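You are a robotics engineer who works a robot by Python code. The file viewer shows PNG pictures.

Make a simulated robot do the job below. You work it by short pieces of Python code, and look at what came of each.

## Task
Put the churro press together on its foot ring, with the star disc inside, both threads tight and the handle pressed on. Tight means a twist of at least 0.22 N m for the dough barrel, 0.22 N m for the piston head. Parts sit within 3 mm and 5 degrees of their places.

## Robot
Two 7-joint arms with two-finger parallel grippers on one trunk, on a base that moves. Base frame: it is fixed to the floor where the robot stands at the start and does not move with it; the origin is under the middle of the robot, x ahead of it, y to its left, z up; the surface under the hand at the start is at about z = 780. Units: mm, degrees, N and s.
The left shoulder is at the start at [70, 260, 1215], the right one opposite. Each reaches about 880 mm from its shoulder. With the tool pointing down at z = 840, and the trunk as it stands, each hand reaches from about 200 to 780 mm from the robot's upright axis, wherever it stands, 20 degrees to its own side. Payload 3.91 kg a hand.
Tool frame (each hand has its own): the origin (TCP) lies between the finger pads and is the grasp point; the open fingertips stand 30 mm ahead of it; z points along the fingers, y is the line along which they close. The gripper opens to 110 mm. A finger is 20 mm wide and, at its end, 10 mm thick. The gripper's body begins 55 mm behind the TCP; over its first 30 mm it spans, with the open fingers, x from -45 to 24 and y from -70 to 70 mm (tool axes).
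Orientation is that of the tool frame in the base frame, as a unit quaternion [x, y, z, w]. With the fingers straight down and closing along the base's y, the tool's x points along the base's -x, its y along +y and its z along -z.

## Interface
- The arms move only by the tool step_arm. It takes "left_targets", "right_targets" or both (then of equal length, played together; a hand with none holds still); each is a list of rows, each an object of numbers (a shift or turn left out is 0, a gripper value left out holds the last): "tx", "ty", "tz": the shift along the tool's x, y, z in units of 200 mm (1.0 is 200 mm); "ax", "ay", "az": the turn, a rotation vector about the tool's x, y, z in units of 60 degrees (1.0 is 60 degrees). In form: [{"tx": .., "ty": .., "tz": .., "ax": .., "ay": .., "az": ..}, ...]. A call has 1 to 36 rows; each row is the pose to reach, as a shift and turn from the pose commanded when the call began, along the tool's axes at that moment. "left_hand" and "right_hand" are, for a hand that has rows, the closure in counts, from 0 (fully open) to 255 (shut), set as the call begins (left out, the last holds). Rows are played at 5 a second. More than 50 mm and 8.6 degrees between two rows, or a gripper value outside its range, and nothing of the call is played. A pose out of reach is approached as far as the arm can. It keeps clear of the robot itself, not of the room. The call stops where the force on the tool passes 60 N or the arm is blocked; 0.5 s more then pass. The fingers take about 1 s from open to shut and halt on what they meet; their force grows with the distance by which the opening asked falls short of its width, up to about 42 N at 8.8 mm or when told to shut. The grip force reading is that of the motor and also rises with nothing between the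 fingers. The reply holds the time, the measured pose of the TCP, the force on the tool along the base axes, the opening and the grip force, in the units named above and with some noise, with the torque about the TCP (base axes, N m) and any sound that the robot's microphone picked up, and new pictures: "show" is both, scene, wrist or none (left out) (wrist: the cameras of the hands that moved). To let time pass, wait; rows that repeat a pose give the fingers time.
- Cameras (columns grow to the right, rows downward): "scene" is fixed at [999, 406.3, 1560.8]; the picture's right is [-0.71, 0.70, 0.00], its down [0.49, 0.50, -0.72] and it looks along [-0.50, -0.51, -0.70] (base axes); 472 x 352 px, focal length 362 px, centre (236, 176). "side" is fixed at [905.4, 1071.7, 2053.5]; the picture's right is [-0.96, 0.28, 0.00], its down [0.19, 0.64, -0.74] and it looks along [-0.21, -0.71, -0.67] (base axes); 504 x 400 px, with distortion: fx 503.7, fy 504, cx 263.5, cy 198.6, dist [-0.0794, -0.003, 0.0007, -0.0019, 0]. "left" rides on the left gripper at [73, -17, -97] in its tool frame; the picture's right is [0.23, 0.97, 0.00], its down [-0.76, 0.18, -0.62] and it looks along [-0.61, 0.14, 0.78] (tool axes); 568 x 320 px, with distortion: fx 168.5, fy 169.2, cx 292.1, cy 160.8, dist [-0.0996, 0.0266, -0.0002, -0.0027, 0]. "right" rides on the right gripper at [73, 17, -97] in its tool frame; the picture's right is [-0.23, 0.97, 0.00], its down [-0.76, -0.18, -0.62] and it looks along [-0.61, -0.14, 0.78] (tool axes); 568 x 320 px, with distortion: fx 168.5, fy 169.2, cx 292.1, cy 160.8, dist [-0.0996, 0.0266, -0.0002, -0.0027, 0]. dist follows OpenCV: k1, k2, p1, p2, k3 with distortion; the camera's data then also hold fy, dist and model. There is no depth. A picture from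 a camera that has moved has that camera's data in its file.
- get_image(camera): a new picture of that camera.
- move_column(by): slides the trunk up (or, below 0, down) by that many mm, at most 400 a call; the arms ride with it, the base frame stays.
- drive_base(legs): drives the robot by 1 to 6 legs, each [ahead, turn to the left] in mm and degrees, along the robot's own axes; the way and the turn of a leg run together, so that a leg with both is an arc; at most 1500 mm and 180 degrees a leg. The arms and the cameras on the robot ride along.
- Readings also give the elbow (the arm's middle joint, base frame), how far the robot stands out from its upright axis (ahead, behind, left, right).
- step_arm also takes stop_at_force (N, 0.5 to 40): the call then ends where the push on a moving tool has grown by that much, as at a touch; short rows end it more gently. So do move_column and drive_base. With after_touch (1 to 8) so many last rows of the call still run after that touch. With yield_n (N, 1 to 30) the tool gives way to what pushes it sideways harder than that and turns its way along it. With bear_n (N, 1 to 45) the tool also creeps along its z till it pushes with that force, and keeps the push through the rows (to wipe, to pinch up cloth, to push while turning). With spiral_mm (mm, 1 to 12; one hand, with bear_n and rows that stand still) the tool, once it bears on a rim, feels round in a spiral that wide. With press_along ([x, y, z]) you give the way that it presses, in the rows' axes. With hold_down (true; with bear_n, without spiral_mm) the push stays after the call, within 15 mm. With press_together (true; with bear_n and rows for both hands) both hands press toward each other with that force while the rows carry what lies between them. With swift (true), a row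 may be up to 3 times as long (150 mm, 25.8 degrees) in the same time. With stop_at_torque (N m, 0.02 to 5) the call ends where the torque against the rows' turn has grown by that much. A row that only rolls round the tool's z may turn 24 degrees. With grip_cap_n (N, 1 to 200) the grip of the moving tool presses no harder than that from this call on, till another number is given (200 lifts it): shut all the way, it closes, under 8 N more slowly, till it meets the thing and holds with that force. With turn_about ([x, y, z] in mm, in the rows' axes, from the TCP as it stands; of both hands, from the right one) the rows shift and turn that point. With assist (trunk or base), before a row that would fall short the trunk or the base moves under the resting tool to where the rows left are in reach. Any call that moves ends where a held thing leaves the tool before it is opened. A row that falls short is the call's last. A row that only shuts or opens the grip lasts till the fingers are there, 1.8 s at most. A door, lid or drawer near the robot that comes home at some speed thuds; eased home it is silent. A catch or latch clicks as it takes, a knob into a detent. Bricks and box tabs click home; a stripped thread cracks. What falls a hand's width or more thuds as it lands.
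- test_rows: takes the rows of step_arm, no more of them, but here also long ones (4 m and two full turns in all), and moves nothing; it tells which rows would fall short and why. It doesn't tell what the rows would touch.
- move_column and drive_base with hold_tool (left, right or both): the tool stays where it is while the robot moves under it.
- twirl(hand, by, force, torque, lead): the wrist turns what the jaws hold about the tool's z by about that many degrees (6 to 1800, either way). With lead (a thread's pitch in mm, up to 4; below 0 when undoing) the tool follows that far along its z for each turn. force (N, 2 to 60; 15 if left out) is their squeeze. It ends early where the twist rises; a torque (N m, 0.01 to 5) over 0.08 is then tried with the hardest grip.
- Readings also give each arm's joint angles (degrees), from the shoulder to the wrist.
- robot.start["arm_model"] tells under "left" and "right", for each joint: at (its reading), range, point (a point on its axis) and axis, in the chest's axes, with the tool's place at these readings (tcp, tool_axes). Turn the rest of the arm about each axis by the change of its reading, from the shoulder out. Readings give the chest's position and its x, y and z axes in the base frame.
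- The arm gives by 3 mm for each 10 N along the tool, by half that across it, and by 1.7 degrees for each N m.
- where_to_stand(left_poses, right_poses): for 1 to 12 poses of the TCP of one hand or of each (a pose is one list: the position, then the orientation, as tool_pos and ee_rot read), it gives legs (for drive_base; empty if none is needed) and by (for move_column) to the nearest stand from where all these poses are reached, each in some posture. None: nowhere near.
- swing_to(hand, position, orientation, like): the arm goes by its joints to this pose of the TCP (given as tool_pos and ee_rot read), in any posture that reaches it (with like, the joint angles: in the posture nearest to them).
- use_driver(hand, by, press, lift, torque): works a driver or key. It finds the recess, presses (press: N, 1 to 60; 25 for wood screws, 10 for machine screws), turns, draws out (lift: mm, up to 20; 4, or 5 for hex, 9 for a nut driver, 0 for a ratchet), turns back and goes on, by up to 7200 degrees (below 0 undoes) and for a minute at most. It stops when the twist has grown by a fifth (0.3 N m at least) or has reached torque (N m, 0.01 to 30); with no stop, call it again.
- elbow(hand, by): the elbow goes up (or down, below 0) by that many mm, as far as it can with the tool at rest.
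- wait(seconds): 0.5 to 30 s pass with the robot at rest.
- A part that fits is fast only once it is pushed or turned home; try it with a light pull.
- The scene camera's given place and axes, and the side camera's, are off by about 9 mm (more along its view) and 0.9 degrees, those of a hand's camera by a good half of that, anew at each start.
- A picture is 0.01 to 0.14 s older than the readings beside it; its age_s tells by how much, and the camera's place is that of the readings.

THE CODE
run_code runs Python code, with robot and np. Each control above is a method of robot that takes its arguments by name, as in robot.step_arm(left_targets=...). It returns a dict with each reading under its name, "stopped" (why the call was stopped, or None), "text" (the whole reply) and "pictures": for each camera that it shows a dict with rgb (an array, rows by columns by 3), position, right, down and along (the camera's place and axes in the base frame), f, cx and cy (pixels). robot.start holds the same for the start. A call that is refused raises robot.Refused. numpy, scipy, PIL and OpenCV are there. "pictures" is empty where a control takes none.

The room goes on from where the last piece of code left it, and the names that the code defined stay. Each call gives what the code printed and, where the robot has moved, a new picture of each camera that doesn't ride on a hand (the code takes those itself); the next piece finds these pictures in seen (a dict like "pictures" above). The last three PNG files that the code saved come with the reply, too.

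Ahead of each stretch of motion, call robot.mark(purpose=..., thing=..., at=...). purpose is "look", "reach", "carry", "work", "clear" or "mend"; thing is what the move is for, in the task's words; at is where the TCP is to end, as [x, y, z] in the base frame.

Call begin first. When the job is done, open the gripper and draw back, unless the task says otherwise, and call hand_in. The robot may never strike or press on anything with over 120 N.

Request:
begin()

```text
The code runs in /workdir/runs/start0.
time_s: 0.0
left_tool_pos: [454.0, 52.5, 1030.1]
left_ee_rot: [0.0, 1.0, 0.0, 0.0]
left_ft_force: [1.1, -0.1, -0.4]
left_wrist_torque: [-0.02, -0.01, 0.0]
left_grip_width: 109.9
left_grasp_force: 0.1
left_joint angles: [117.3, 6.6, -111.6, 109.8, -63.9, 19.5, -167.4]
left_elbow: [409.8, 275.0, 1377.9]
right_tool_pos: [486.8, -405.9, 1135.9]
right_ee_rot: [-0.001, 1.0, 0.0, 0.0]
right_ft_force: [0.4, -0.6, -0.4]
right_wrist_torque: [-0.02, 0.04, 0.01]
right_grip_width: 109.8
right_grasp_force: 0.0
right_joint angles: [-35.9, 137.4, 38.0, 104.4, -71.3, 33.2, 139.7]
right_elbow: [261.3, -503.5, 1438.2]
trunk travel left (down, up): [-725.0, 215.0]
robot x, y, heading: [-4.5, 2.4, 0.0]
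stands out: [540.0, 284.0, 347.0, 586.0]
chest position: [-0.2, 0.9, 1214.1]
chest axes: [[1.0, 0.0, -0.0002], [0.0, 1.0, 0.0002], [0.0002, -0.0002, 1.0]]
at 0 s; pictures: scene, side
```

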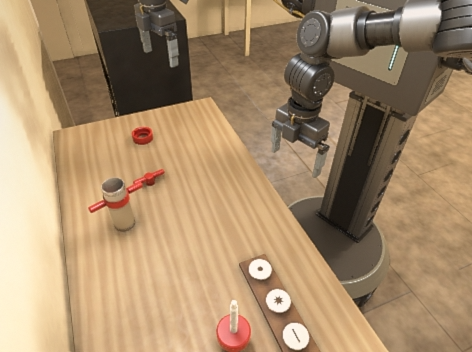

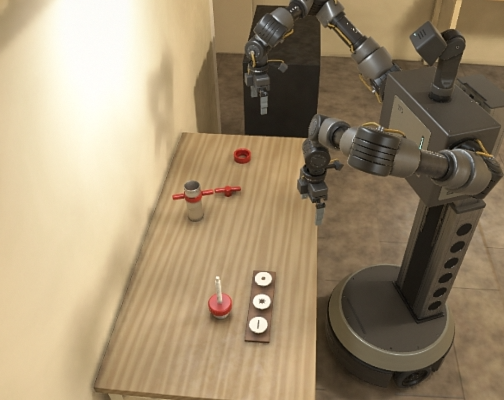

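```python
import numpy as np, cv2, json
from PIL import Image
print(robot.start.keys())
print(robot.start['text'])
print(robot.start['arm_model'])
ims={}
for c in ['scene','side','left','right']:
    r=robot.get_image(camera=c)
    p=r['pictures'][c]
    print(c,{k:v for k,v in p.items() if k!='rgb'})
    ims[c]=p
def up(a,s): return cv2.resize(a,None,fx=s,fy=s,interpolation=cv2.INTER_CUBIC)
Image.fromarray(up(ims['scene']['rgb'],3)).save('a.png')
Image.fromarray(up(ims['side']['rgb'],3)).save('b.png')
Image.fromarray(up(np.vstack([ims['left']['rgb'],ims['right']['rgb']]),2)).save('c.png')
```

```text
dict_keys(['stopped', 'text', 'time_s', 'left_tool_pos', 'left_ee_rot', 'left_ft_force', 'left_wrist_torque', 'left_grip_width', 'left_grasp_force', 'left_joint angles', 'left_elbow', 'right_tool_pos', 'right_ee_rot', 'right_ft_force', 'right_wrist_torque', 'right_grip_width', 'right_grasp_force', 'right_joint angles', 'right_elbow', 'trunk travel left (down, up)', 'robot x, y, heading', 'stands out', 'chest position', 'chest axes', 'pictures', 'arm_model'])
time_s: 0.0
left_tool_pos: [454.0, 52.5, 1030.1]
left_ee_rot: [0.0, 1.0, 0.0, 0.0]
left_ft_force: [1.1, -0.1, -0.4]
left_wrist_torque: [-0.02, -0.01, 0.0]
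left_grip_width: 109.9
left_grasp_force: 0.1
left_joint angles: [117.3, 6.6, -111.6, 109.8, -63.9, 19.5, -167.4]
left_elbow: [409.8, 275.0, 1377.9]
right_tool_pos: [486.8, -405.9, 1135.9]
right_ee_rot: [-0.001, 1.0, 0.0, 0.0]
right_ft_force: [0.4, -0.6, -0.4]
right_wrist_torque: [-0.02, 0.04, 0.01]
right_grip_width: 109.8
right_grasp_force: 0.0
right_joint angles: [-35.9, 137.4, 38.0, 104.4, -71.3, 33.2, 139.7]
right_elbow: [261.3, -503.5, 1438.2]
trunk travel left (down, up): [-725.0, 215.0]
robot x, y, heading: [-4.5, 2.4, 0.0]
stands out: [540.0, 284.0, 347.0, 586.0]
chest position: [-0.2, 0.9, 1214.1]
chest axes: [[1.0, 0.0, -0.0002], [0.0, 1.0, 0.0002], [0.0002, -0.0002, 1.0]]
{'left': {'at': [117.28, 6.62, -111.57, 109.81, -63.86, 19.55, -167.43], 'range': [[-66.0, 170.0], [-23.0, 147.0], [-147.0, 147.0], [2.0, 144.0], [-84.0, 84.0], [-115.0, 115.0], [-172.0, 172.0]], 'point': [[69.8, 188.0, 0.1], [69.8, 260.3, 0.0], [170.0, 273.4, 51.7], [412.0, 275.3, 163.8], [428.7, 58.2, 77.8], [454.0, 52.6, 4.7], [454.0, 52.6, -50.3]], 'axis': [[0.0, -1.0, 0.0002], [-0.4585, 0.0001, 0.8887], [-0.8828, -0.1153, -0.4555], [0.3888, 0.365, -0.8459], [-0.9199, 0.2046, -0.3345], [0.2171, 0.9761, 0.0001], [0.0001, -0.0001, 1.0]], 'slides': [False, False, False, False, False, False, False], 'tcp': [454.0, 52.6, -185.3], 'tool_axes': [[-1.0, -0.0005, 0.0001], [-0.0005, 1.0, 0.0001], [-0.0001, 0.0001, -1.0]]}, 'right': {'at': [-35.89, 137.42, 38.04, 104.42, -71.29, 33.15, 139.65], 'range': [[-66.0, 170.0], [-23.0, 147.0], [-147.0, 147.0], [2.0, 144.0], [-84.0, 84.0], [-115.0, 115.0], [-172.0, 172.0]], 'point': [[69.8, -187.6, 0.1], [69.8, -260.0, 0.1], [118.8, -336.8, 67.9], [260.4, -501.9, 222.1], [453.6, -377.6, 176.7], [485.9, -405.1, 111.8], [486.0, -405.1, 56.8]], 'axis': [[0.0, -1.0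, 0.0002], [-0.8102, 0.0001, 0.5861], [0.4315, -0.6766, 0.5967], [-0.187, 0.58, 0.7929], [0.6377, -0.5423, 0.547], [0.6477, 0.7619, 0.0001], [0.0002, -0.0001, -1.0]], 'slides': [False, False, False, False, False, False, False], 'tcp': [486.0, -405.1, -78.2], 'tool_axes': [[-1.0, 0.0004, -0.0002], [0.0004, 1.0, -0.0001], [0.0002, -0.0001, -1.0]]}}
scene {'position': array([ 999. ,  406.3, 1560.8]), 'right': array([-0.711 ,  0.7032,  0.    ]), 'down': array([ 0.4899,  0.4954, -0.7173]), 'along': array([-0.5044, -0.51  , -0.6967]), 'f': 362.0, 'cx': 236.0, 'cy': 176.0, 'age_s': 0.031}
side {'position': array([ 905.4, 1071.7, 2053.5]), 'right': array([-0.9595,  0.2817,  0.    ]), 'down': array([ 0.1882,  0.641 , -0.7441]), 'along': array([-0.2096, -0.714 , -0.668 ]), 'f': 503.7, 'cx': 263.5, 'cy': 198.6, 'fy': 504.0, 'dist': array([-0.0794, -0.003 ,  0.0007, -0.0019,  0.    ]), 'model': 'radial', 'age_s': 0.044}
left {'position': array([ 381.5,   35.2, 1126.9]), 'right': array([-0.228 ,  0.9736,  0.001 ]), 'down': array([0.7613, 0.1777, 0.6237]), 'along': array([ 0.607 ,  0.143 , -0.7818]), 'f': 168.5, 'cx': 292.1, 'cy': 160.8, 'fy': 169.2, 'dist': array([-0.0996,  0.0266, -0.0002, -0.0027,  0.    ]), 'model': 'radial', 'age_s': 0.05}
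right {'position': array([ 410.8, -389.9, 1234.8]), 'right': array([ 2.273e-01,  9.739e-01, -5.000e-04]), 'down': array([ 0.7619, -0.1776,  0.623 ]), 'along': array([ 0.6065, -0.142 , -0.7823]), 'f': 168.5, 'cx': 292.1, 'cy': 160.8, 'fy': 169.2, 'dist': array([-0.0996,  0.0266, -0.0002, -0.0027,  0.    ]), 'model': 'radial', 'age_s': 0.028}
at 0 s; pictures: a.png, b.png, c.png
```

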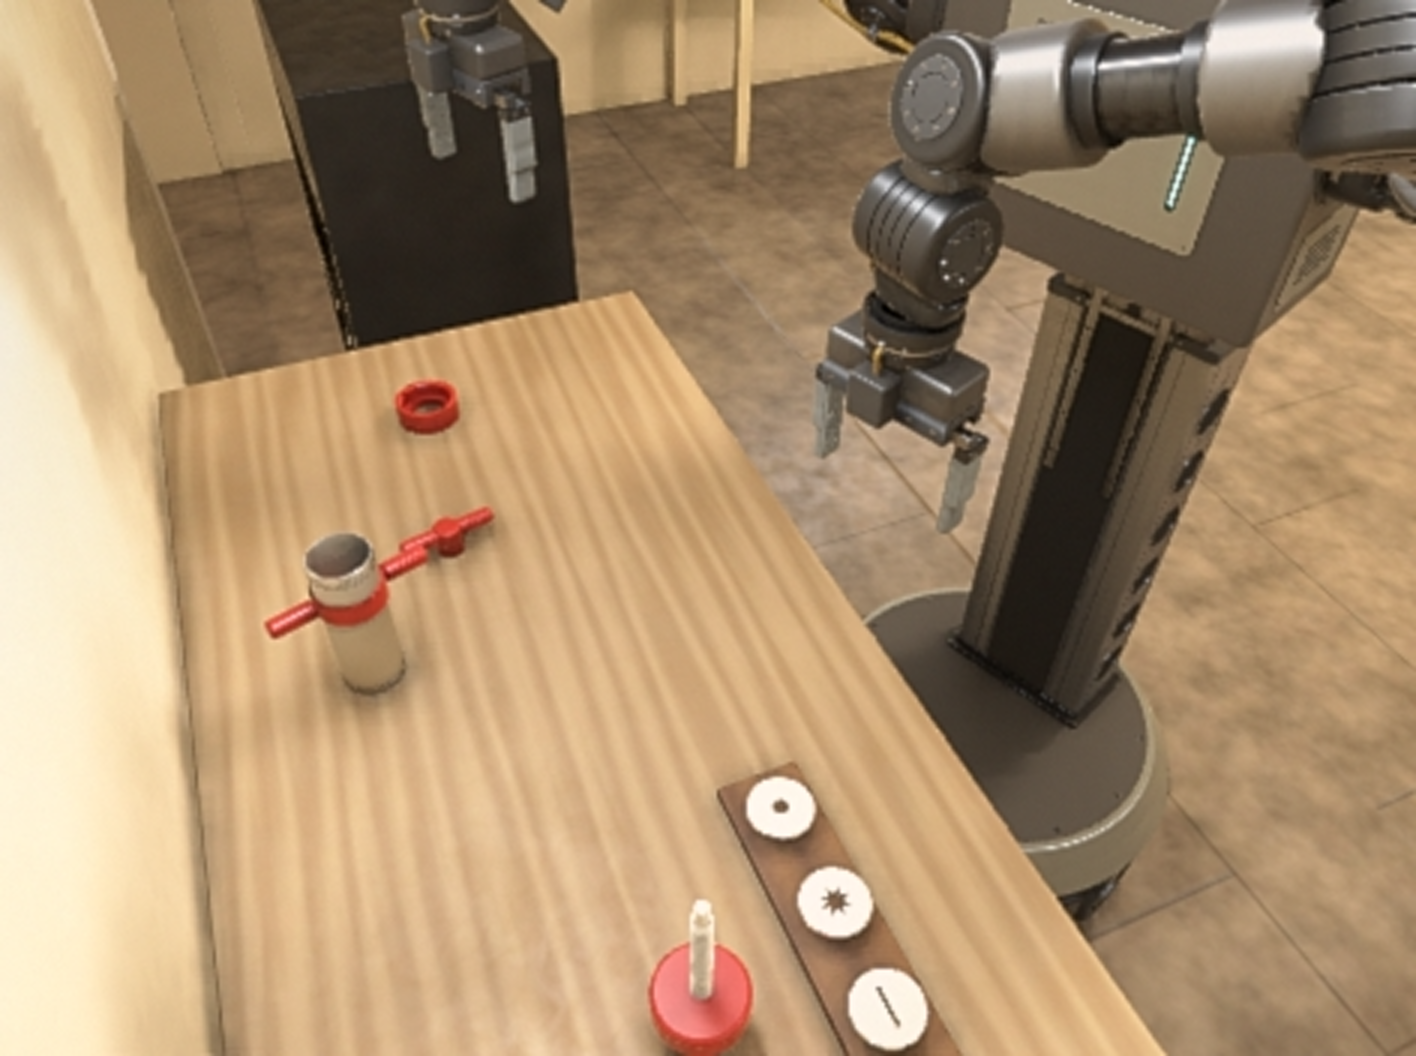

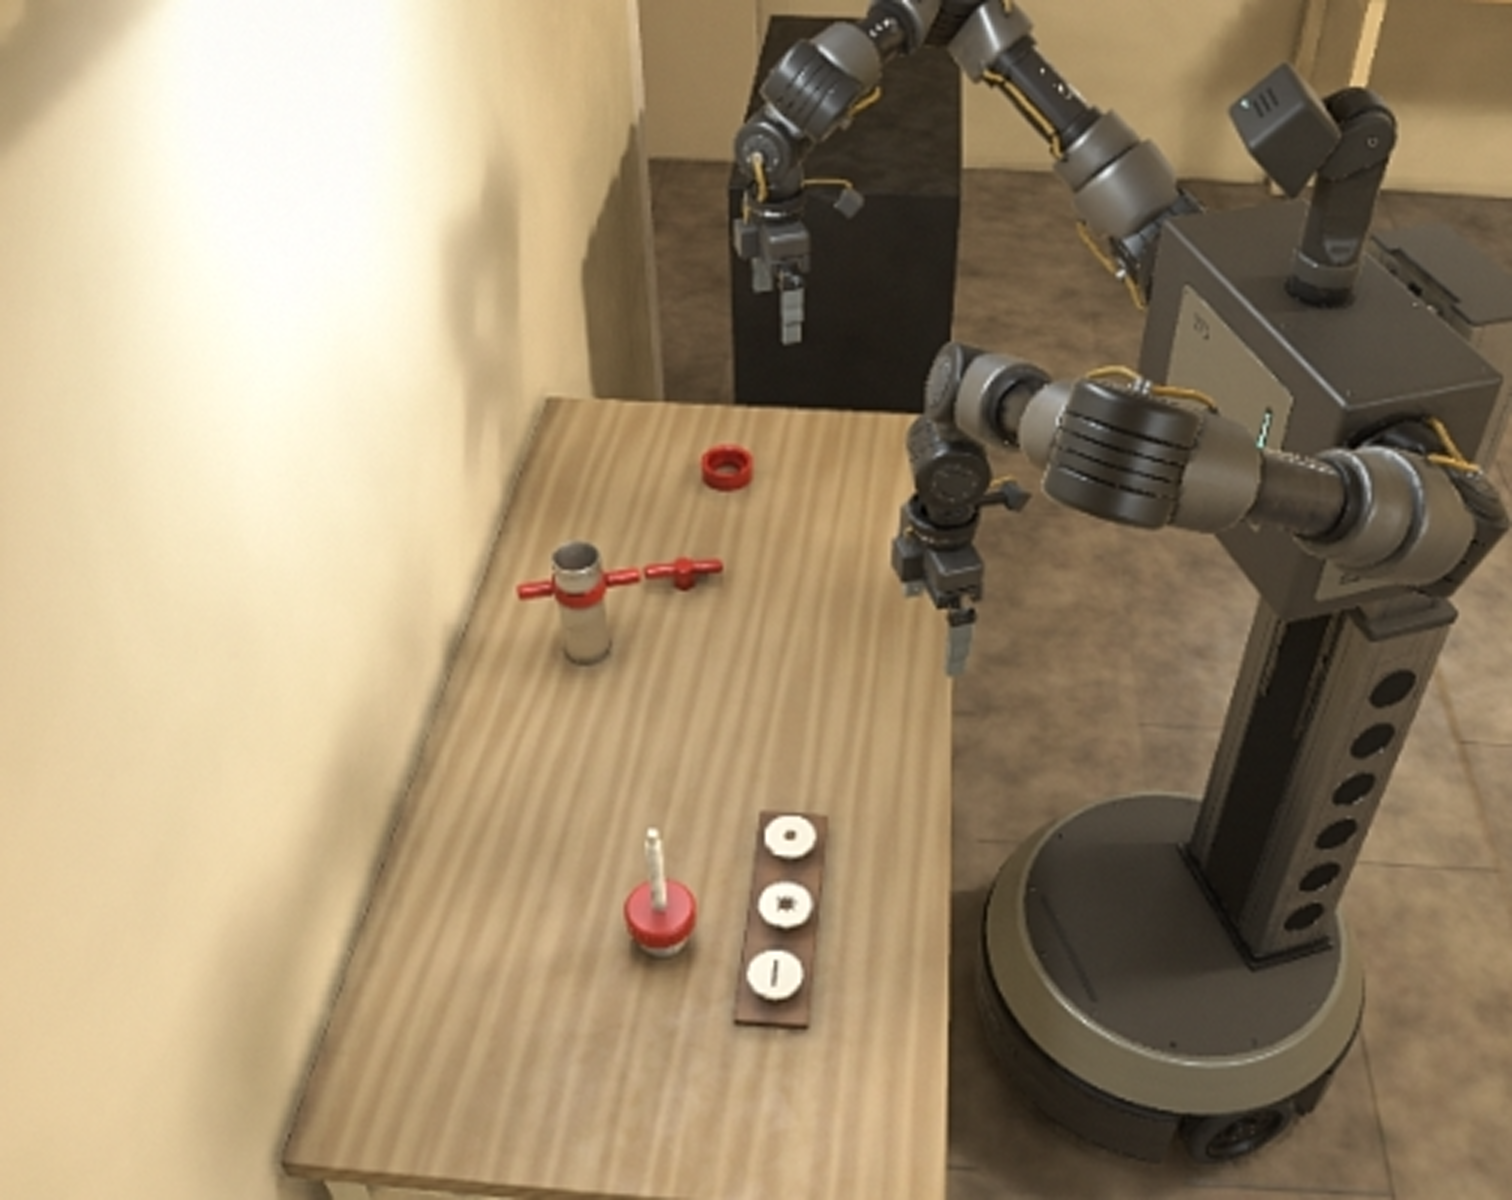

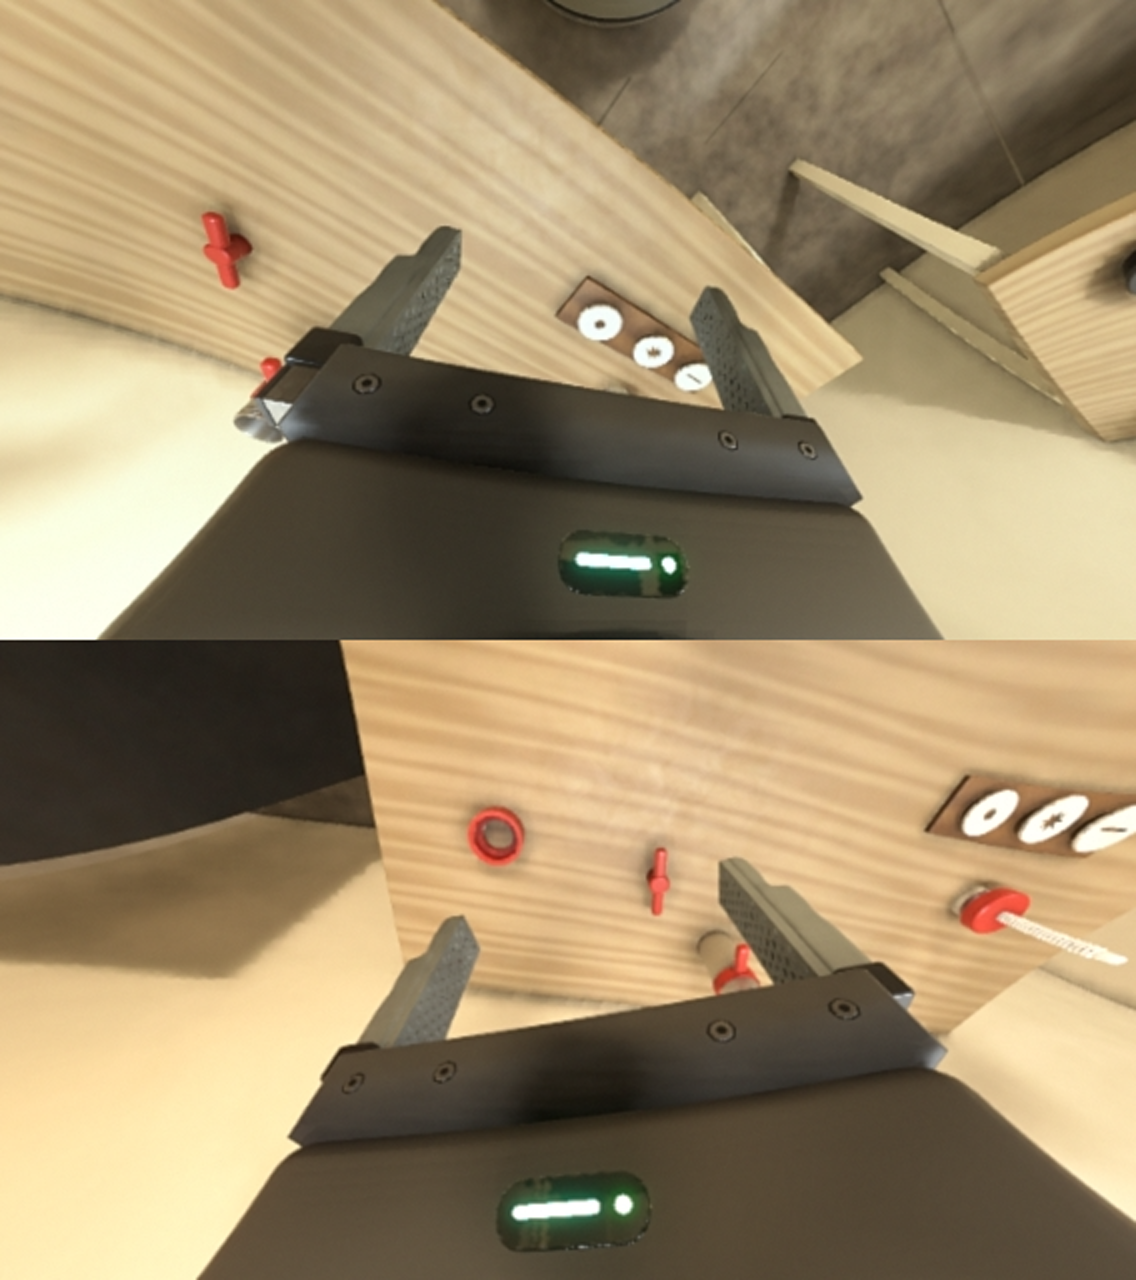

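```python
from scipy.spatial.transform import Rotation as Rot
from scipy.optimize import least_squares
def grab(c,n=6):
    acc=[];ps=[]
    for i in range(n):
        p=robot.get_image(camera=c)['pictures'][c]; acc.append(p['rgb'].astype(np.float32)); ps.append(p)
    q=dict(ps[-1]); q['rgb']=np.clip(np.mean(acc,0),0,255).astype(np.uint8); q['f32']=np.mean(acc,0)
    for k in ['position','right','down','along']:
        q[k]=np.mean([x[k] for x in ps],0)
    return q
def camR(p):
    R=np.array([p['right'],p['down'],p['along']],float)
    U,S,Vt=np.linalg.svd(R); return U@Vt
def camK(p): return np.array([[p['f'],0,p['cx']],[0,p.get('fy',p['f']),p['cy']],[0,0,1.]])
def camD(p): return np.array(p.get('dist',np.zeros(5)),float)
def proj(p,X):
    X=np.atleast_2d(np.array(X,float)); Y=(X-p['position'])@camR(p).T
    x=Y[:,0]/Y[:,2]; y=Y[:,1]/Y[:,2]; k1,k2,p1,p2,k3=camD(p); r2=x*x+y*y
    s=1+k1*r2+k2*r2*r2+k3*r2**3
    xd=x*s+2*p1*x*y+p2*(r2+2*x*x); yd=y*s+p1*(r2+2*y*y)+2*p2*x*y
    K=camK(p); return np.c_[xd*K[0,0]+K[0,2],yd*K[1,1]+K[1,2]]
def ray(p,uv):
    uv=np.array(uv,float).reshape(-1,1,2)
    n=cv2.undistortPointsIter(uv,camK(p),camD(p),None,None,(3,100,1e-9)).reshape(-1,2)
    d=np.c_[n,np.ones(len(n))]@camR(p); return d/np.linalg.norm(d,axis=1,keepdims=True)
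def onz(p,uv,z):
    d=ray(p,uv); t=(z-p['position'][2])/d[:,2]; return p['position']+d*t[:,None]
def tri(obs):
    A=np.zeros((3,3));b=np.zeros(3)
    for p,uv in obs:
        d=ray(p,uv)[0]; M=np.eye(3)-np.outer(d,d); A+=M;b+=M@p['position']
    X=np.linalg.solve(A,b); return X,[np.round(proj(p,X)[0]-uv,1) for p,uv in obs]
def crop(p,u0,v0,u1,v1,s,grid=10,pts=None):
    a=p['rgb']
    M=np.array([[1/s,0,u0],[0,1/s,v0]],float)
    o=cv2.warpAffine(a,M,(int((u1-u0)*s),int((v1-v0)*s)),flags=cv2.INTER_CUBIC|cv2.WARP_INVERSE_MAP)
    o=np.ascontiguousarray(o)
    if grid:
        for u in range(int(np.ceil(u0/grid)*grid),int(u1),grid):
            x=int((u-u0)*s); cv2.line(o,(x,0),(x,8),(0,0,255),1); cv2.putText(o,str(u),(x+1,19),0,0.35,(0,0,255),1)
        for v in range(int(np.ceil(v0/grid)*grid),int(v1),grid):
            y=int((v-v0)*s); cv2.line(o,(0,y),(8,y),(0,0,255),1); cv2.putText(o,str(v),(9,y+4),0,0.35,(0,0,255),1)
    if pts is not None:
        for q in np.atleast_2d(pts):
            if np.all(np.isfinite(q)) and np.abs(q).max()<5000: cv2.circle(o,(int(round((q[0]-u0)*s)),int(round((q[1]-v0)*s))),1,(0,255,0),-1)
    return o
def tile(L,nc):
    h=max(a.shape[0] for a in L);w=max(a.shape[1] for a in L)
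    nr=(len(L)+nc-1)//nc; o=np.zeros((h*nr,w*nc,3),np.uint8)
    for i,a in enumerate(L): o[(i//nc)*h:(i//nc)*h+a.shape[0],(i%nc)*w:(i%nc)*w+a.shape[1]]=a
    return o
def sv(a,n): Image.fromarray(a).save(n)
S0={c:grab(c,10) for c in ['scene','side','left','right']}
sc,sd,lf,rt=[S0[c] for c in ['scene','side','left','right']]
sv(tile([crop(sc,80,160,180,240,7),crop(sc,110,110,180,160,10),crop(sd,160,165,260,230,7),crop(sd,210,135,280,180,10)],2),'a.png')
sv(tile([crop(sc,205,245,325,352,7),crop(sd,195,260,295,350,7)],2),'b.png')
sv(tile([crop(rt,220,70,300,130,9),crop(rt,310,90,390,185,8),crop(rt,455,55,568,175,6),crop(lf,85,95,175,225,6)],2),'c.png')
print(robot.get_image(camera='scene')['time_s'])
```

```text
Traceback (most recent call last):
  File "code2", line 59, in <module>
    print(robot.get_image(camera='scene')['time_s'])
          ~~~~~~~~~~~~~~~~~~~~~~~~~~~~~~~^^^^^^^^^^
KeyError: 'time_s'
at 0 s; pictures: a.png, b.png, c.png
```

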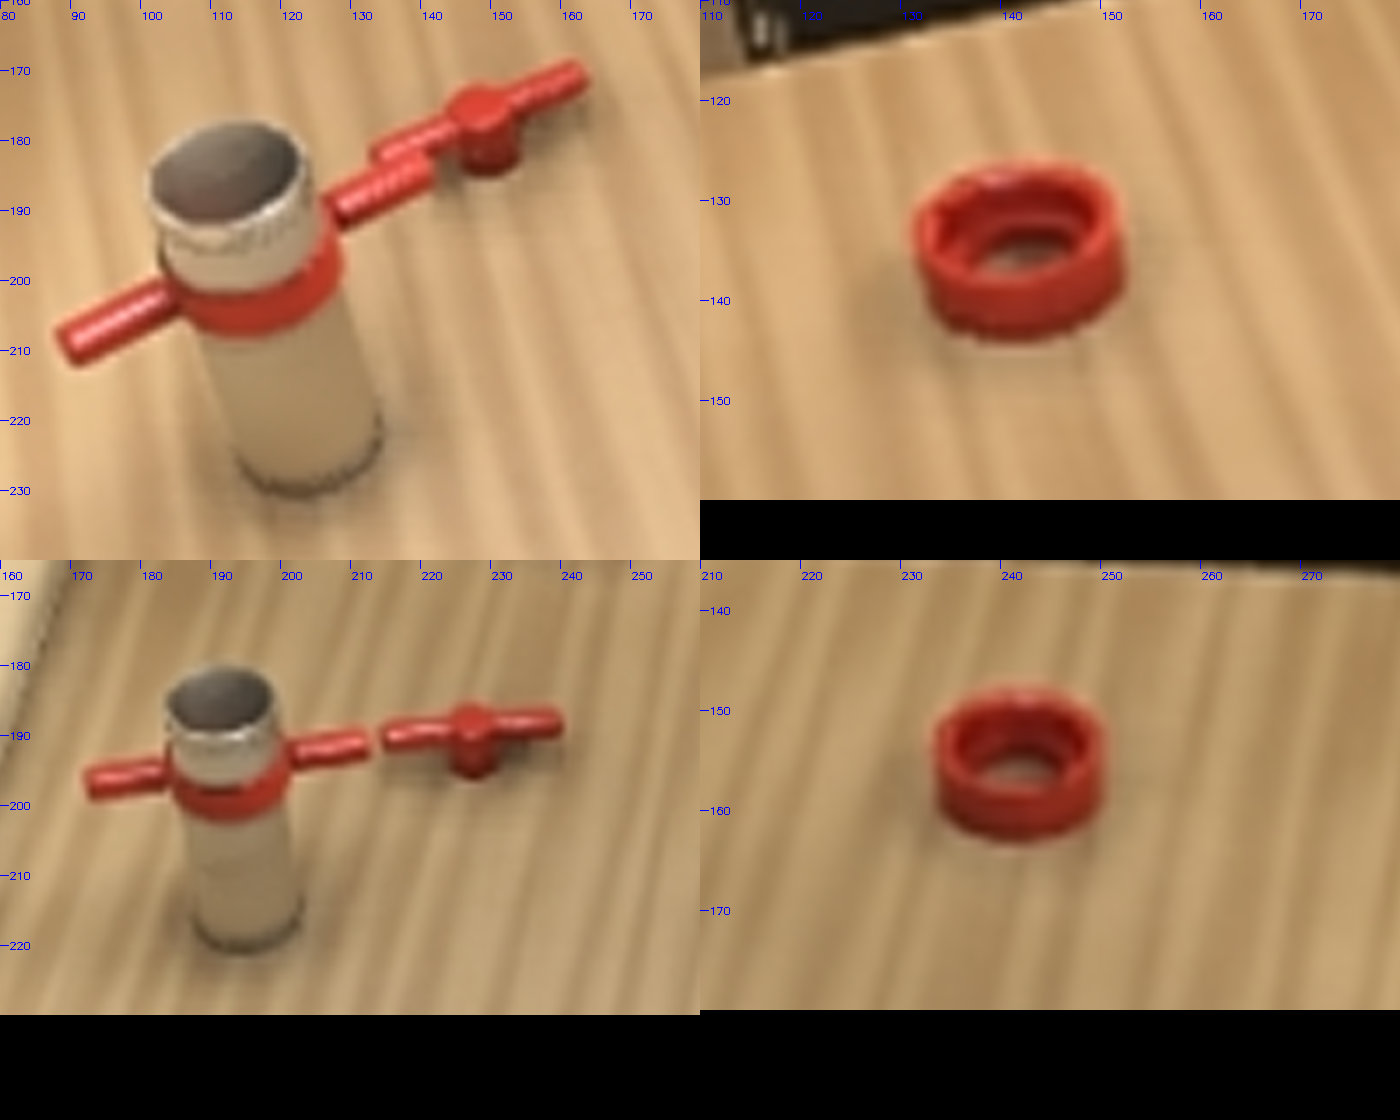

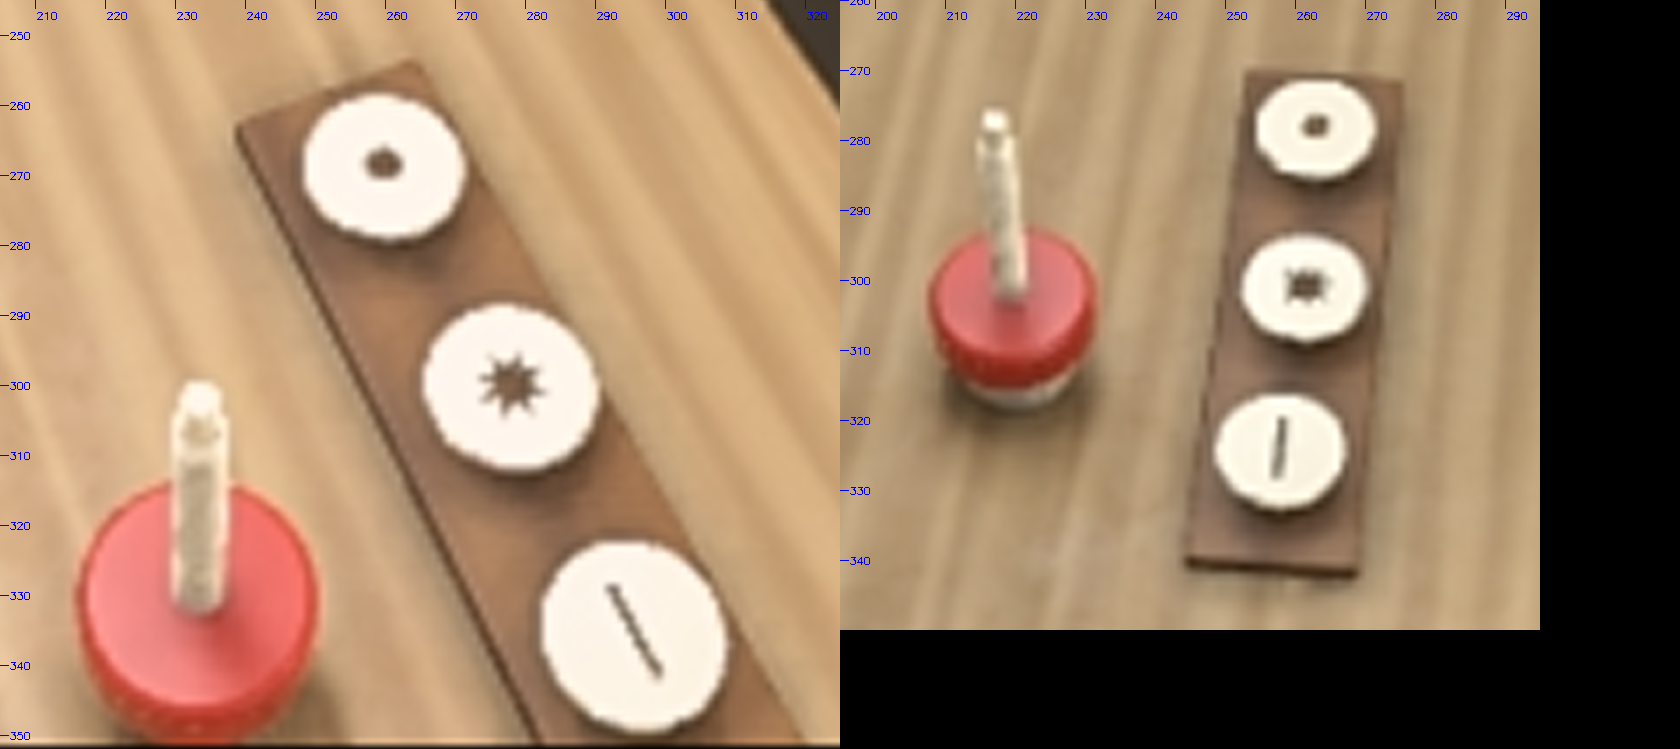

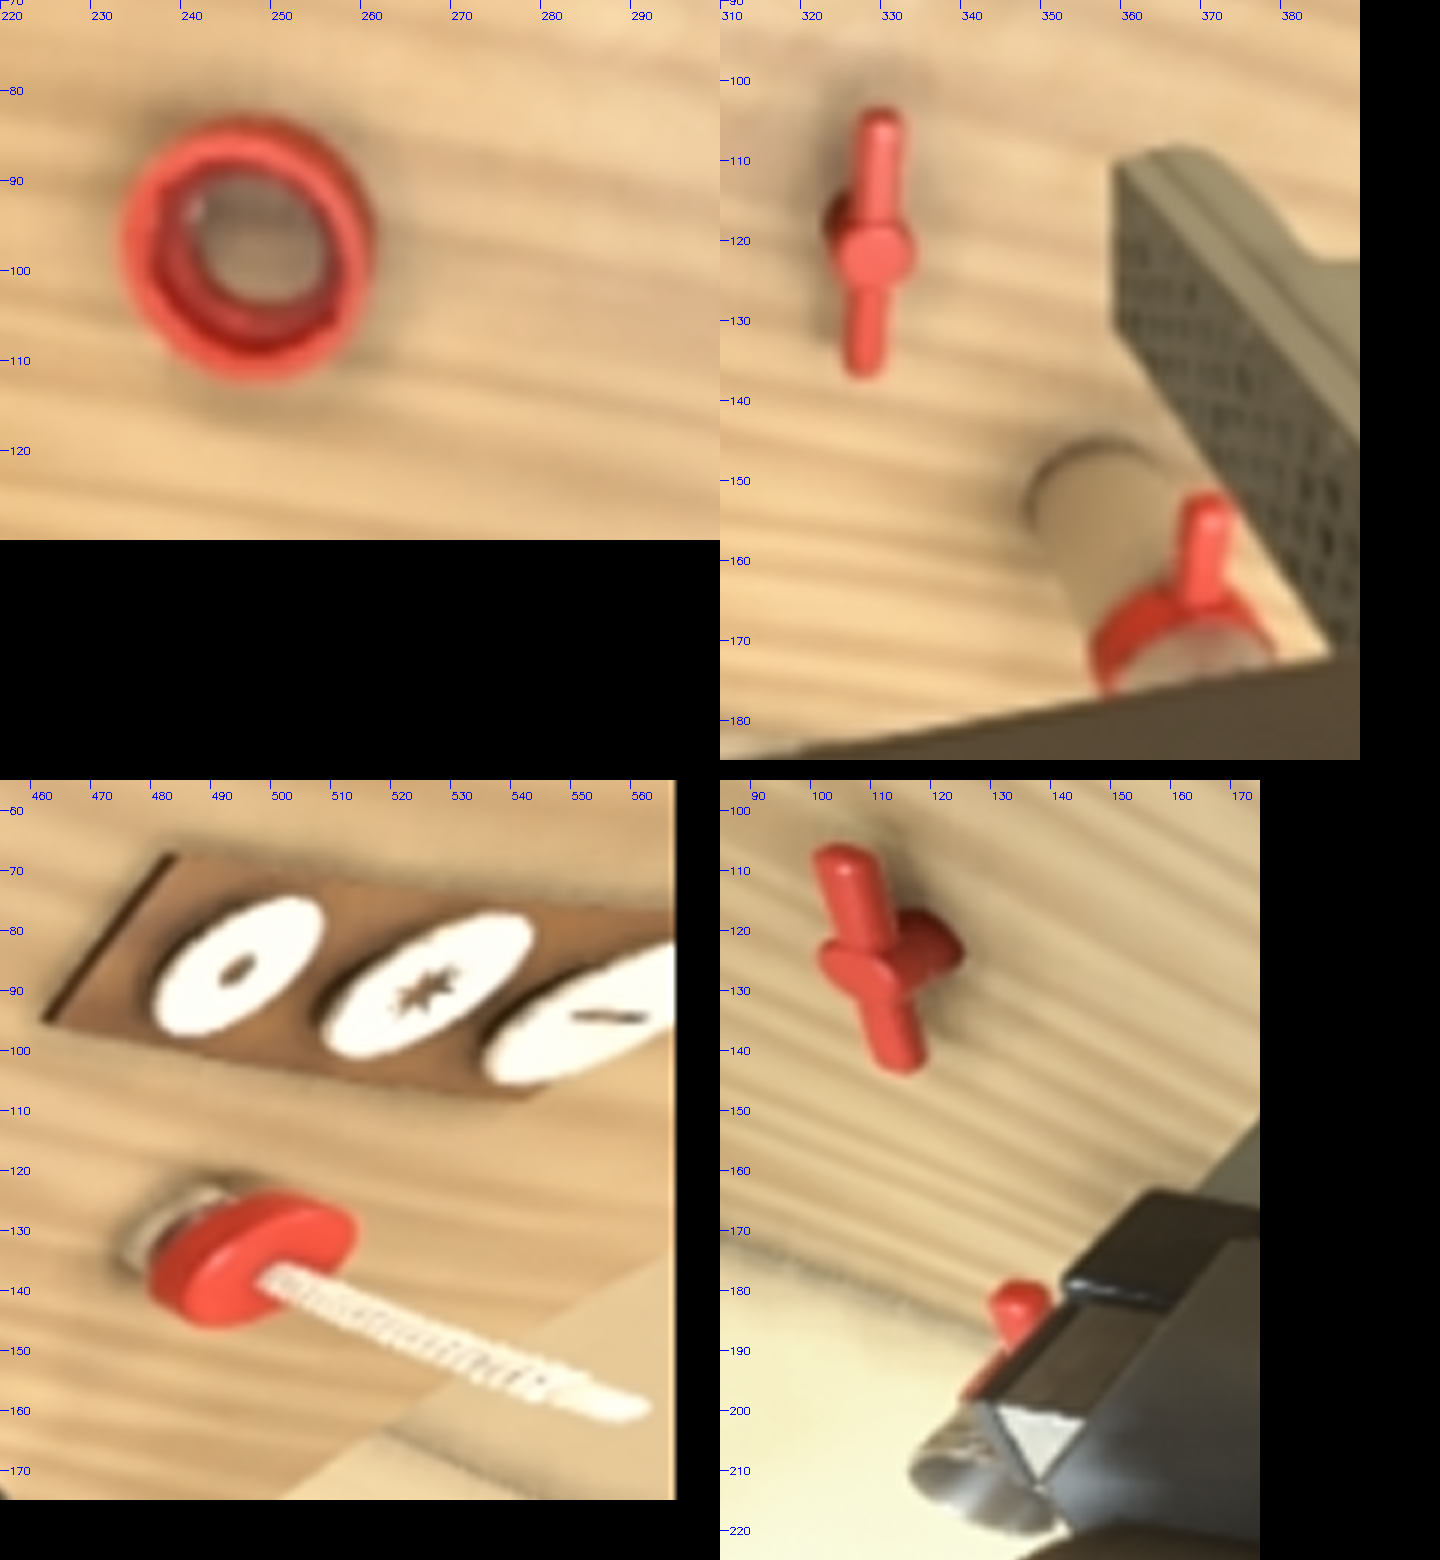

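```python
def TR(q): return Rot.from_quat(q).as_matrix()
def fingerpts(pos,q,w):
    R=TR(q); P=[]
    for s in (-1,1):
        for x in (-10,10):
            for y in (0,10):
                P.append(pos+R@np.array([x,s*(w/2+y),30.]))
    return np.array(P)
st=robot.start
FL=fingerpts(np.array(st['left_tool_pos']),st['left_ee_rot'],110);FR=fingerpts(np.array(st['right_tool_pos']),st['right_ee_rot'],110)
sv(tile([crop(sc,260,110,340,185,9,pts=proj(sc,FL)),crop(sc,125,5,205,80,9,pts=proj(sc,FR)),crop(sd,285,170,345,235,10,pts=proj(sd,FL)),crop(sd,235,65,295,125,10,pts=proj(sd,FR))],2),'a.png')
sv(tile([crop(lf,270,130,380,210,7,pts=proj(lf,FL)),crop(lf,180,100,260,180,7,pts=proj(lf,FL)),crop(rt,190,120,270,200,7,pts=proj(rt,FR)),crop(rt,340,95,420,175,7,pts=proj(rt,FR))],2),'b.png')
```

```text
at 0 s; pictures: a.png, b.png
```

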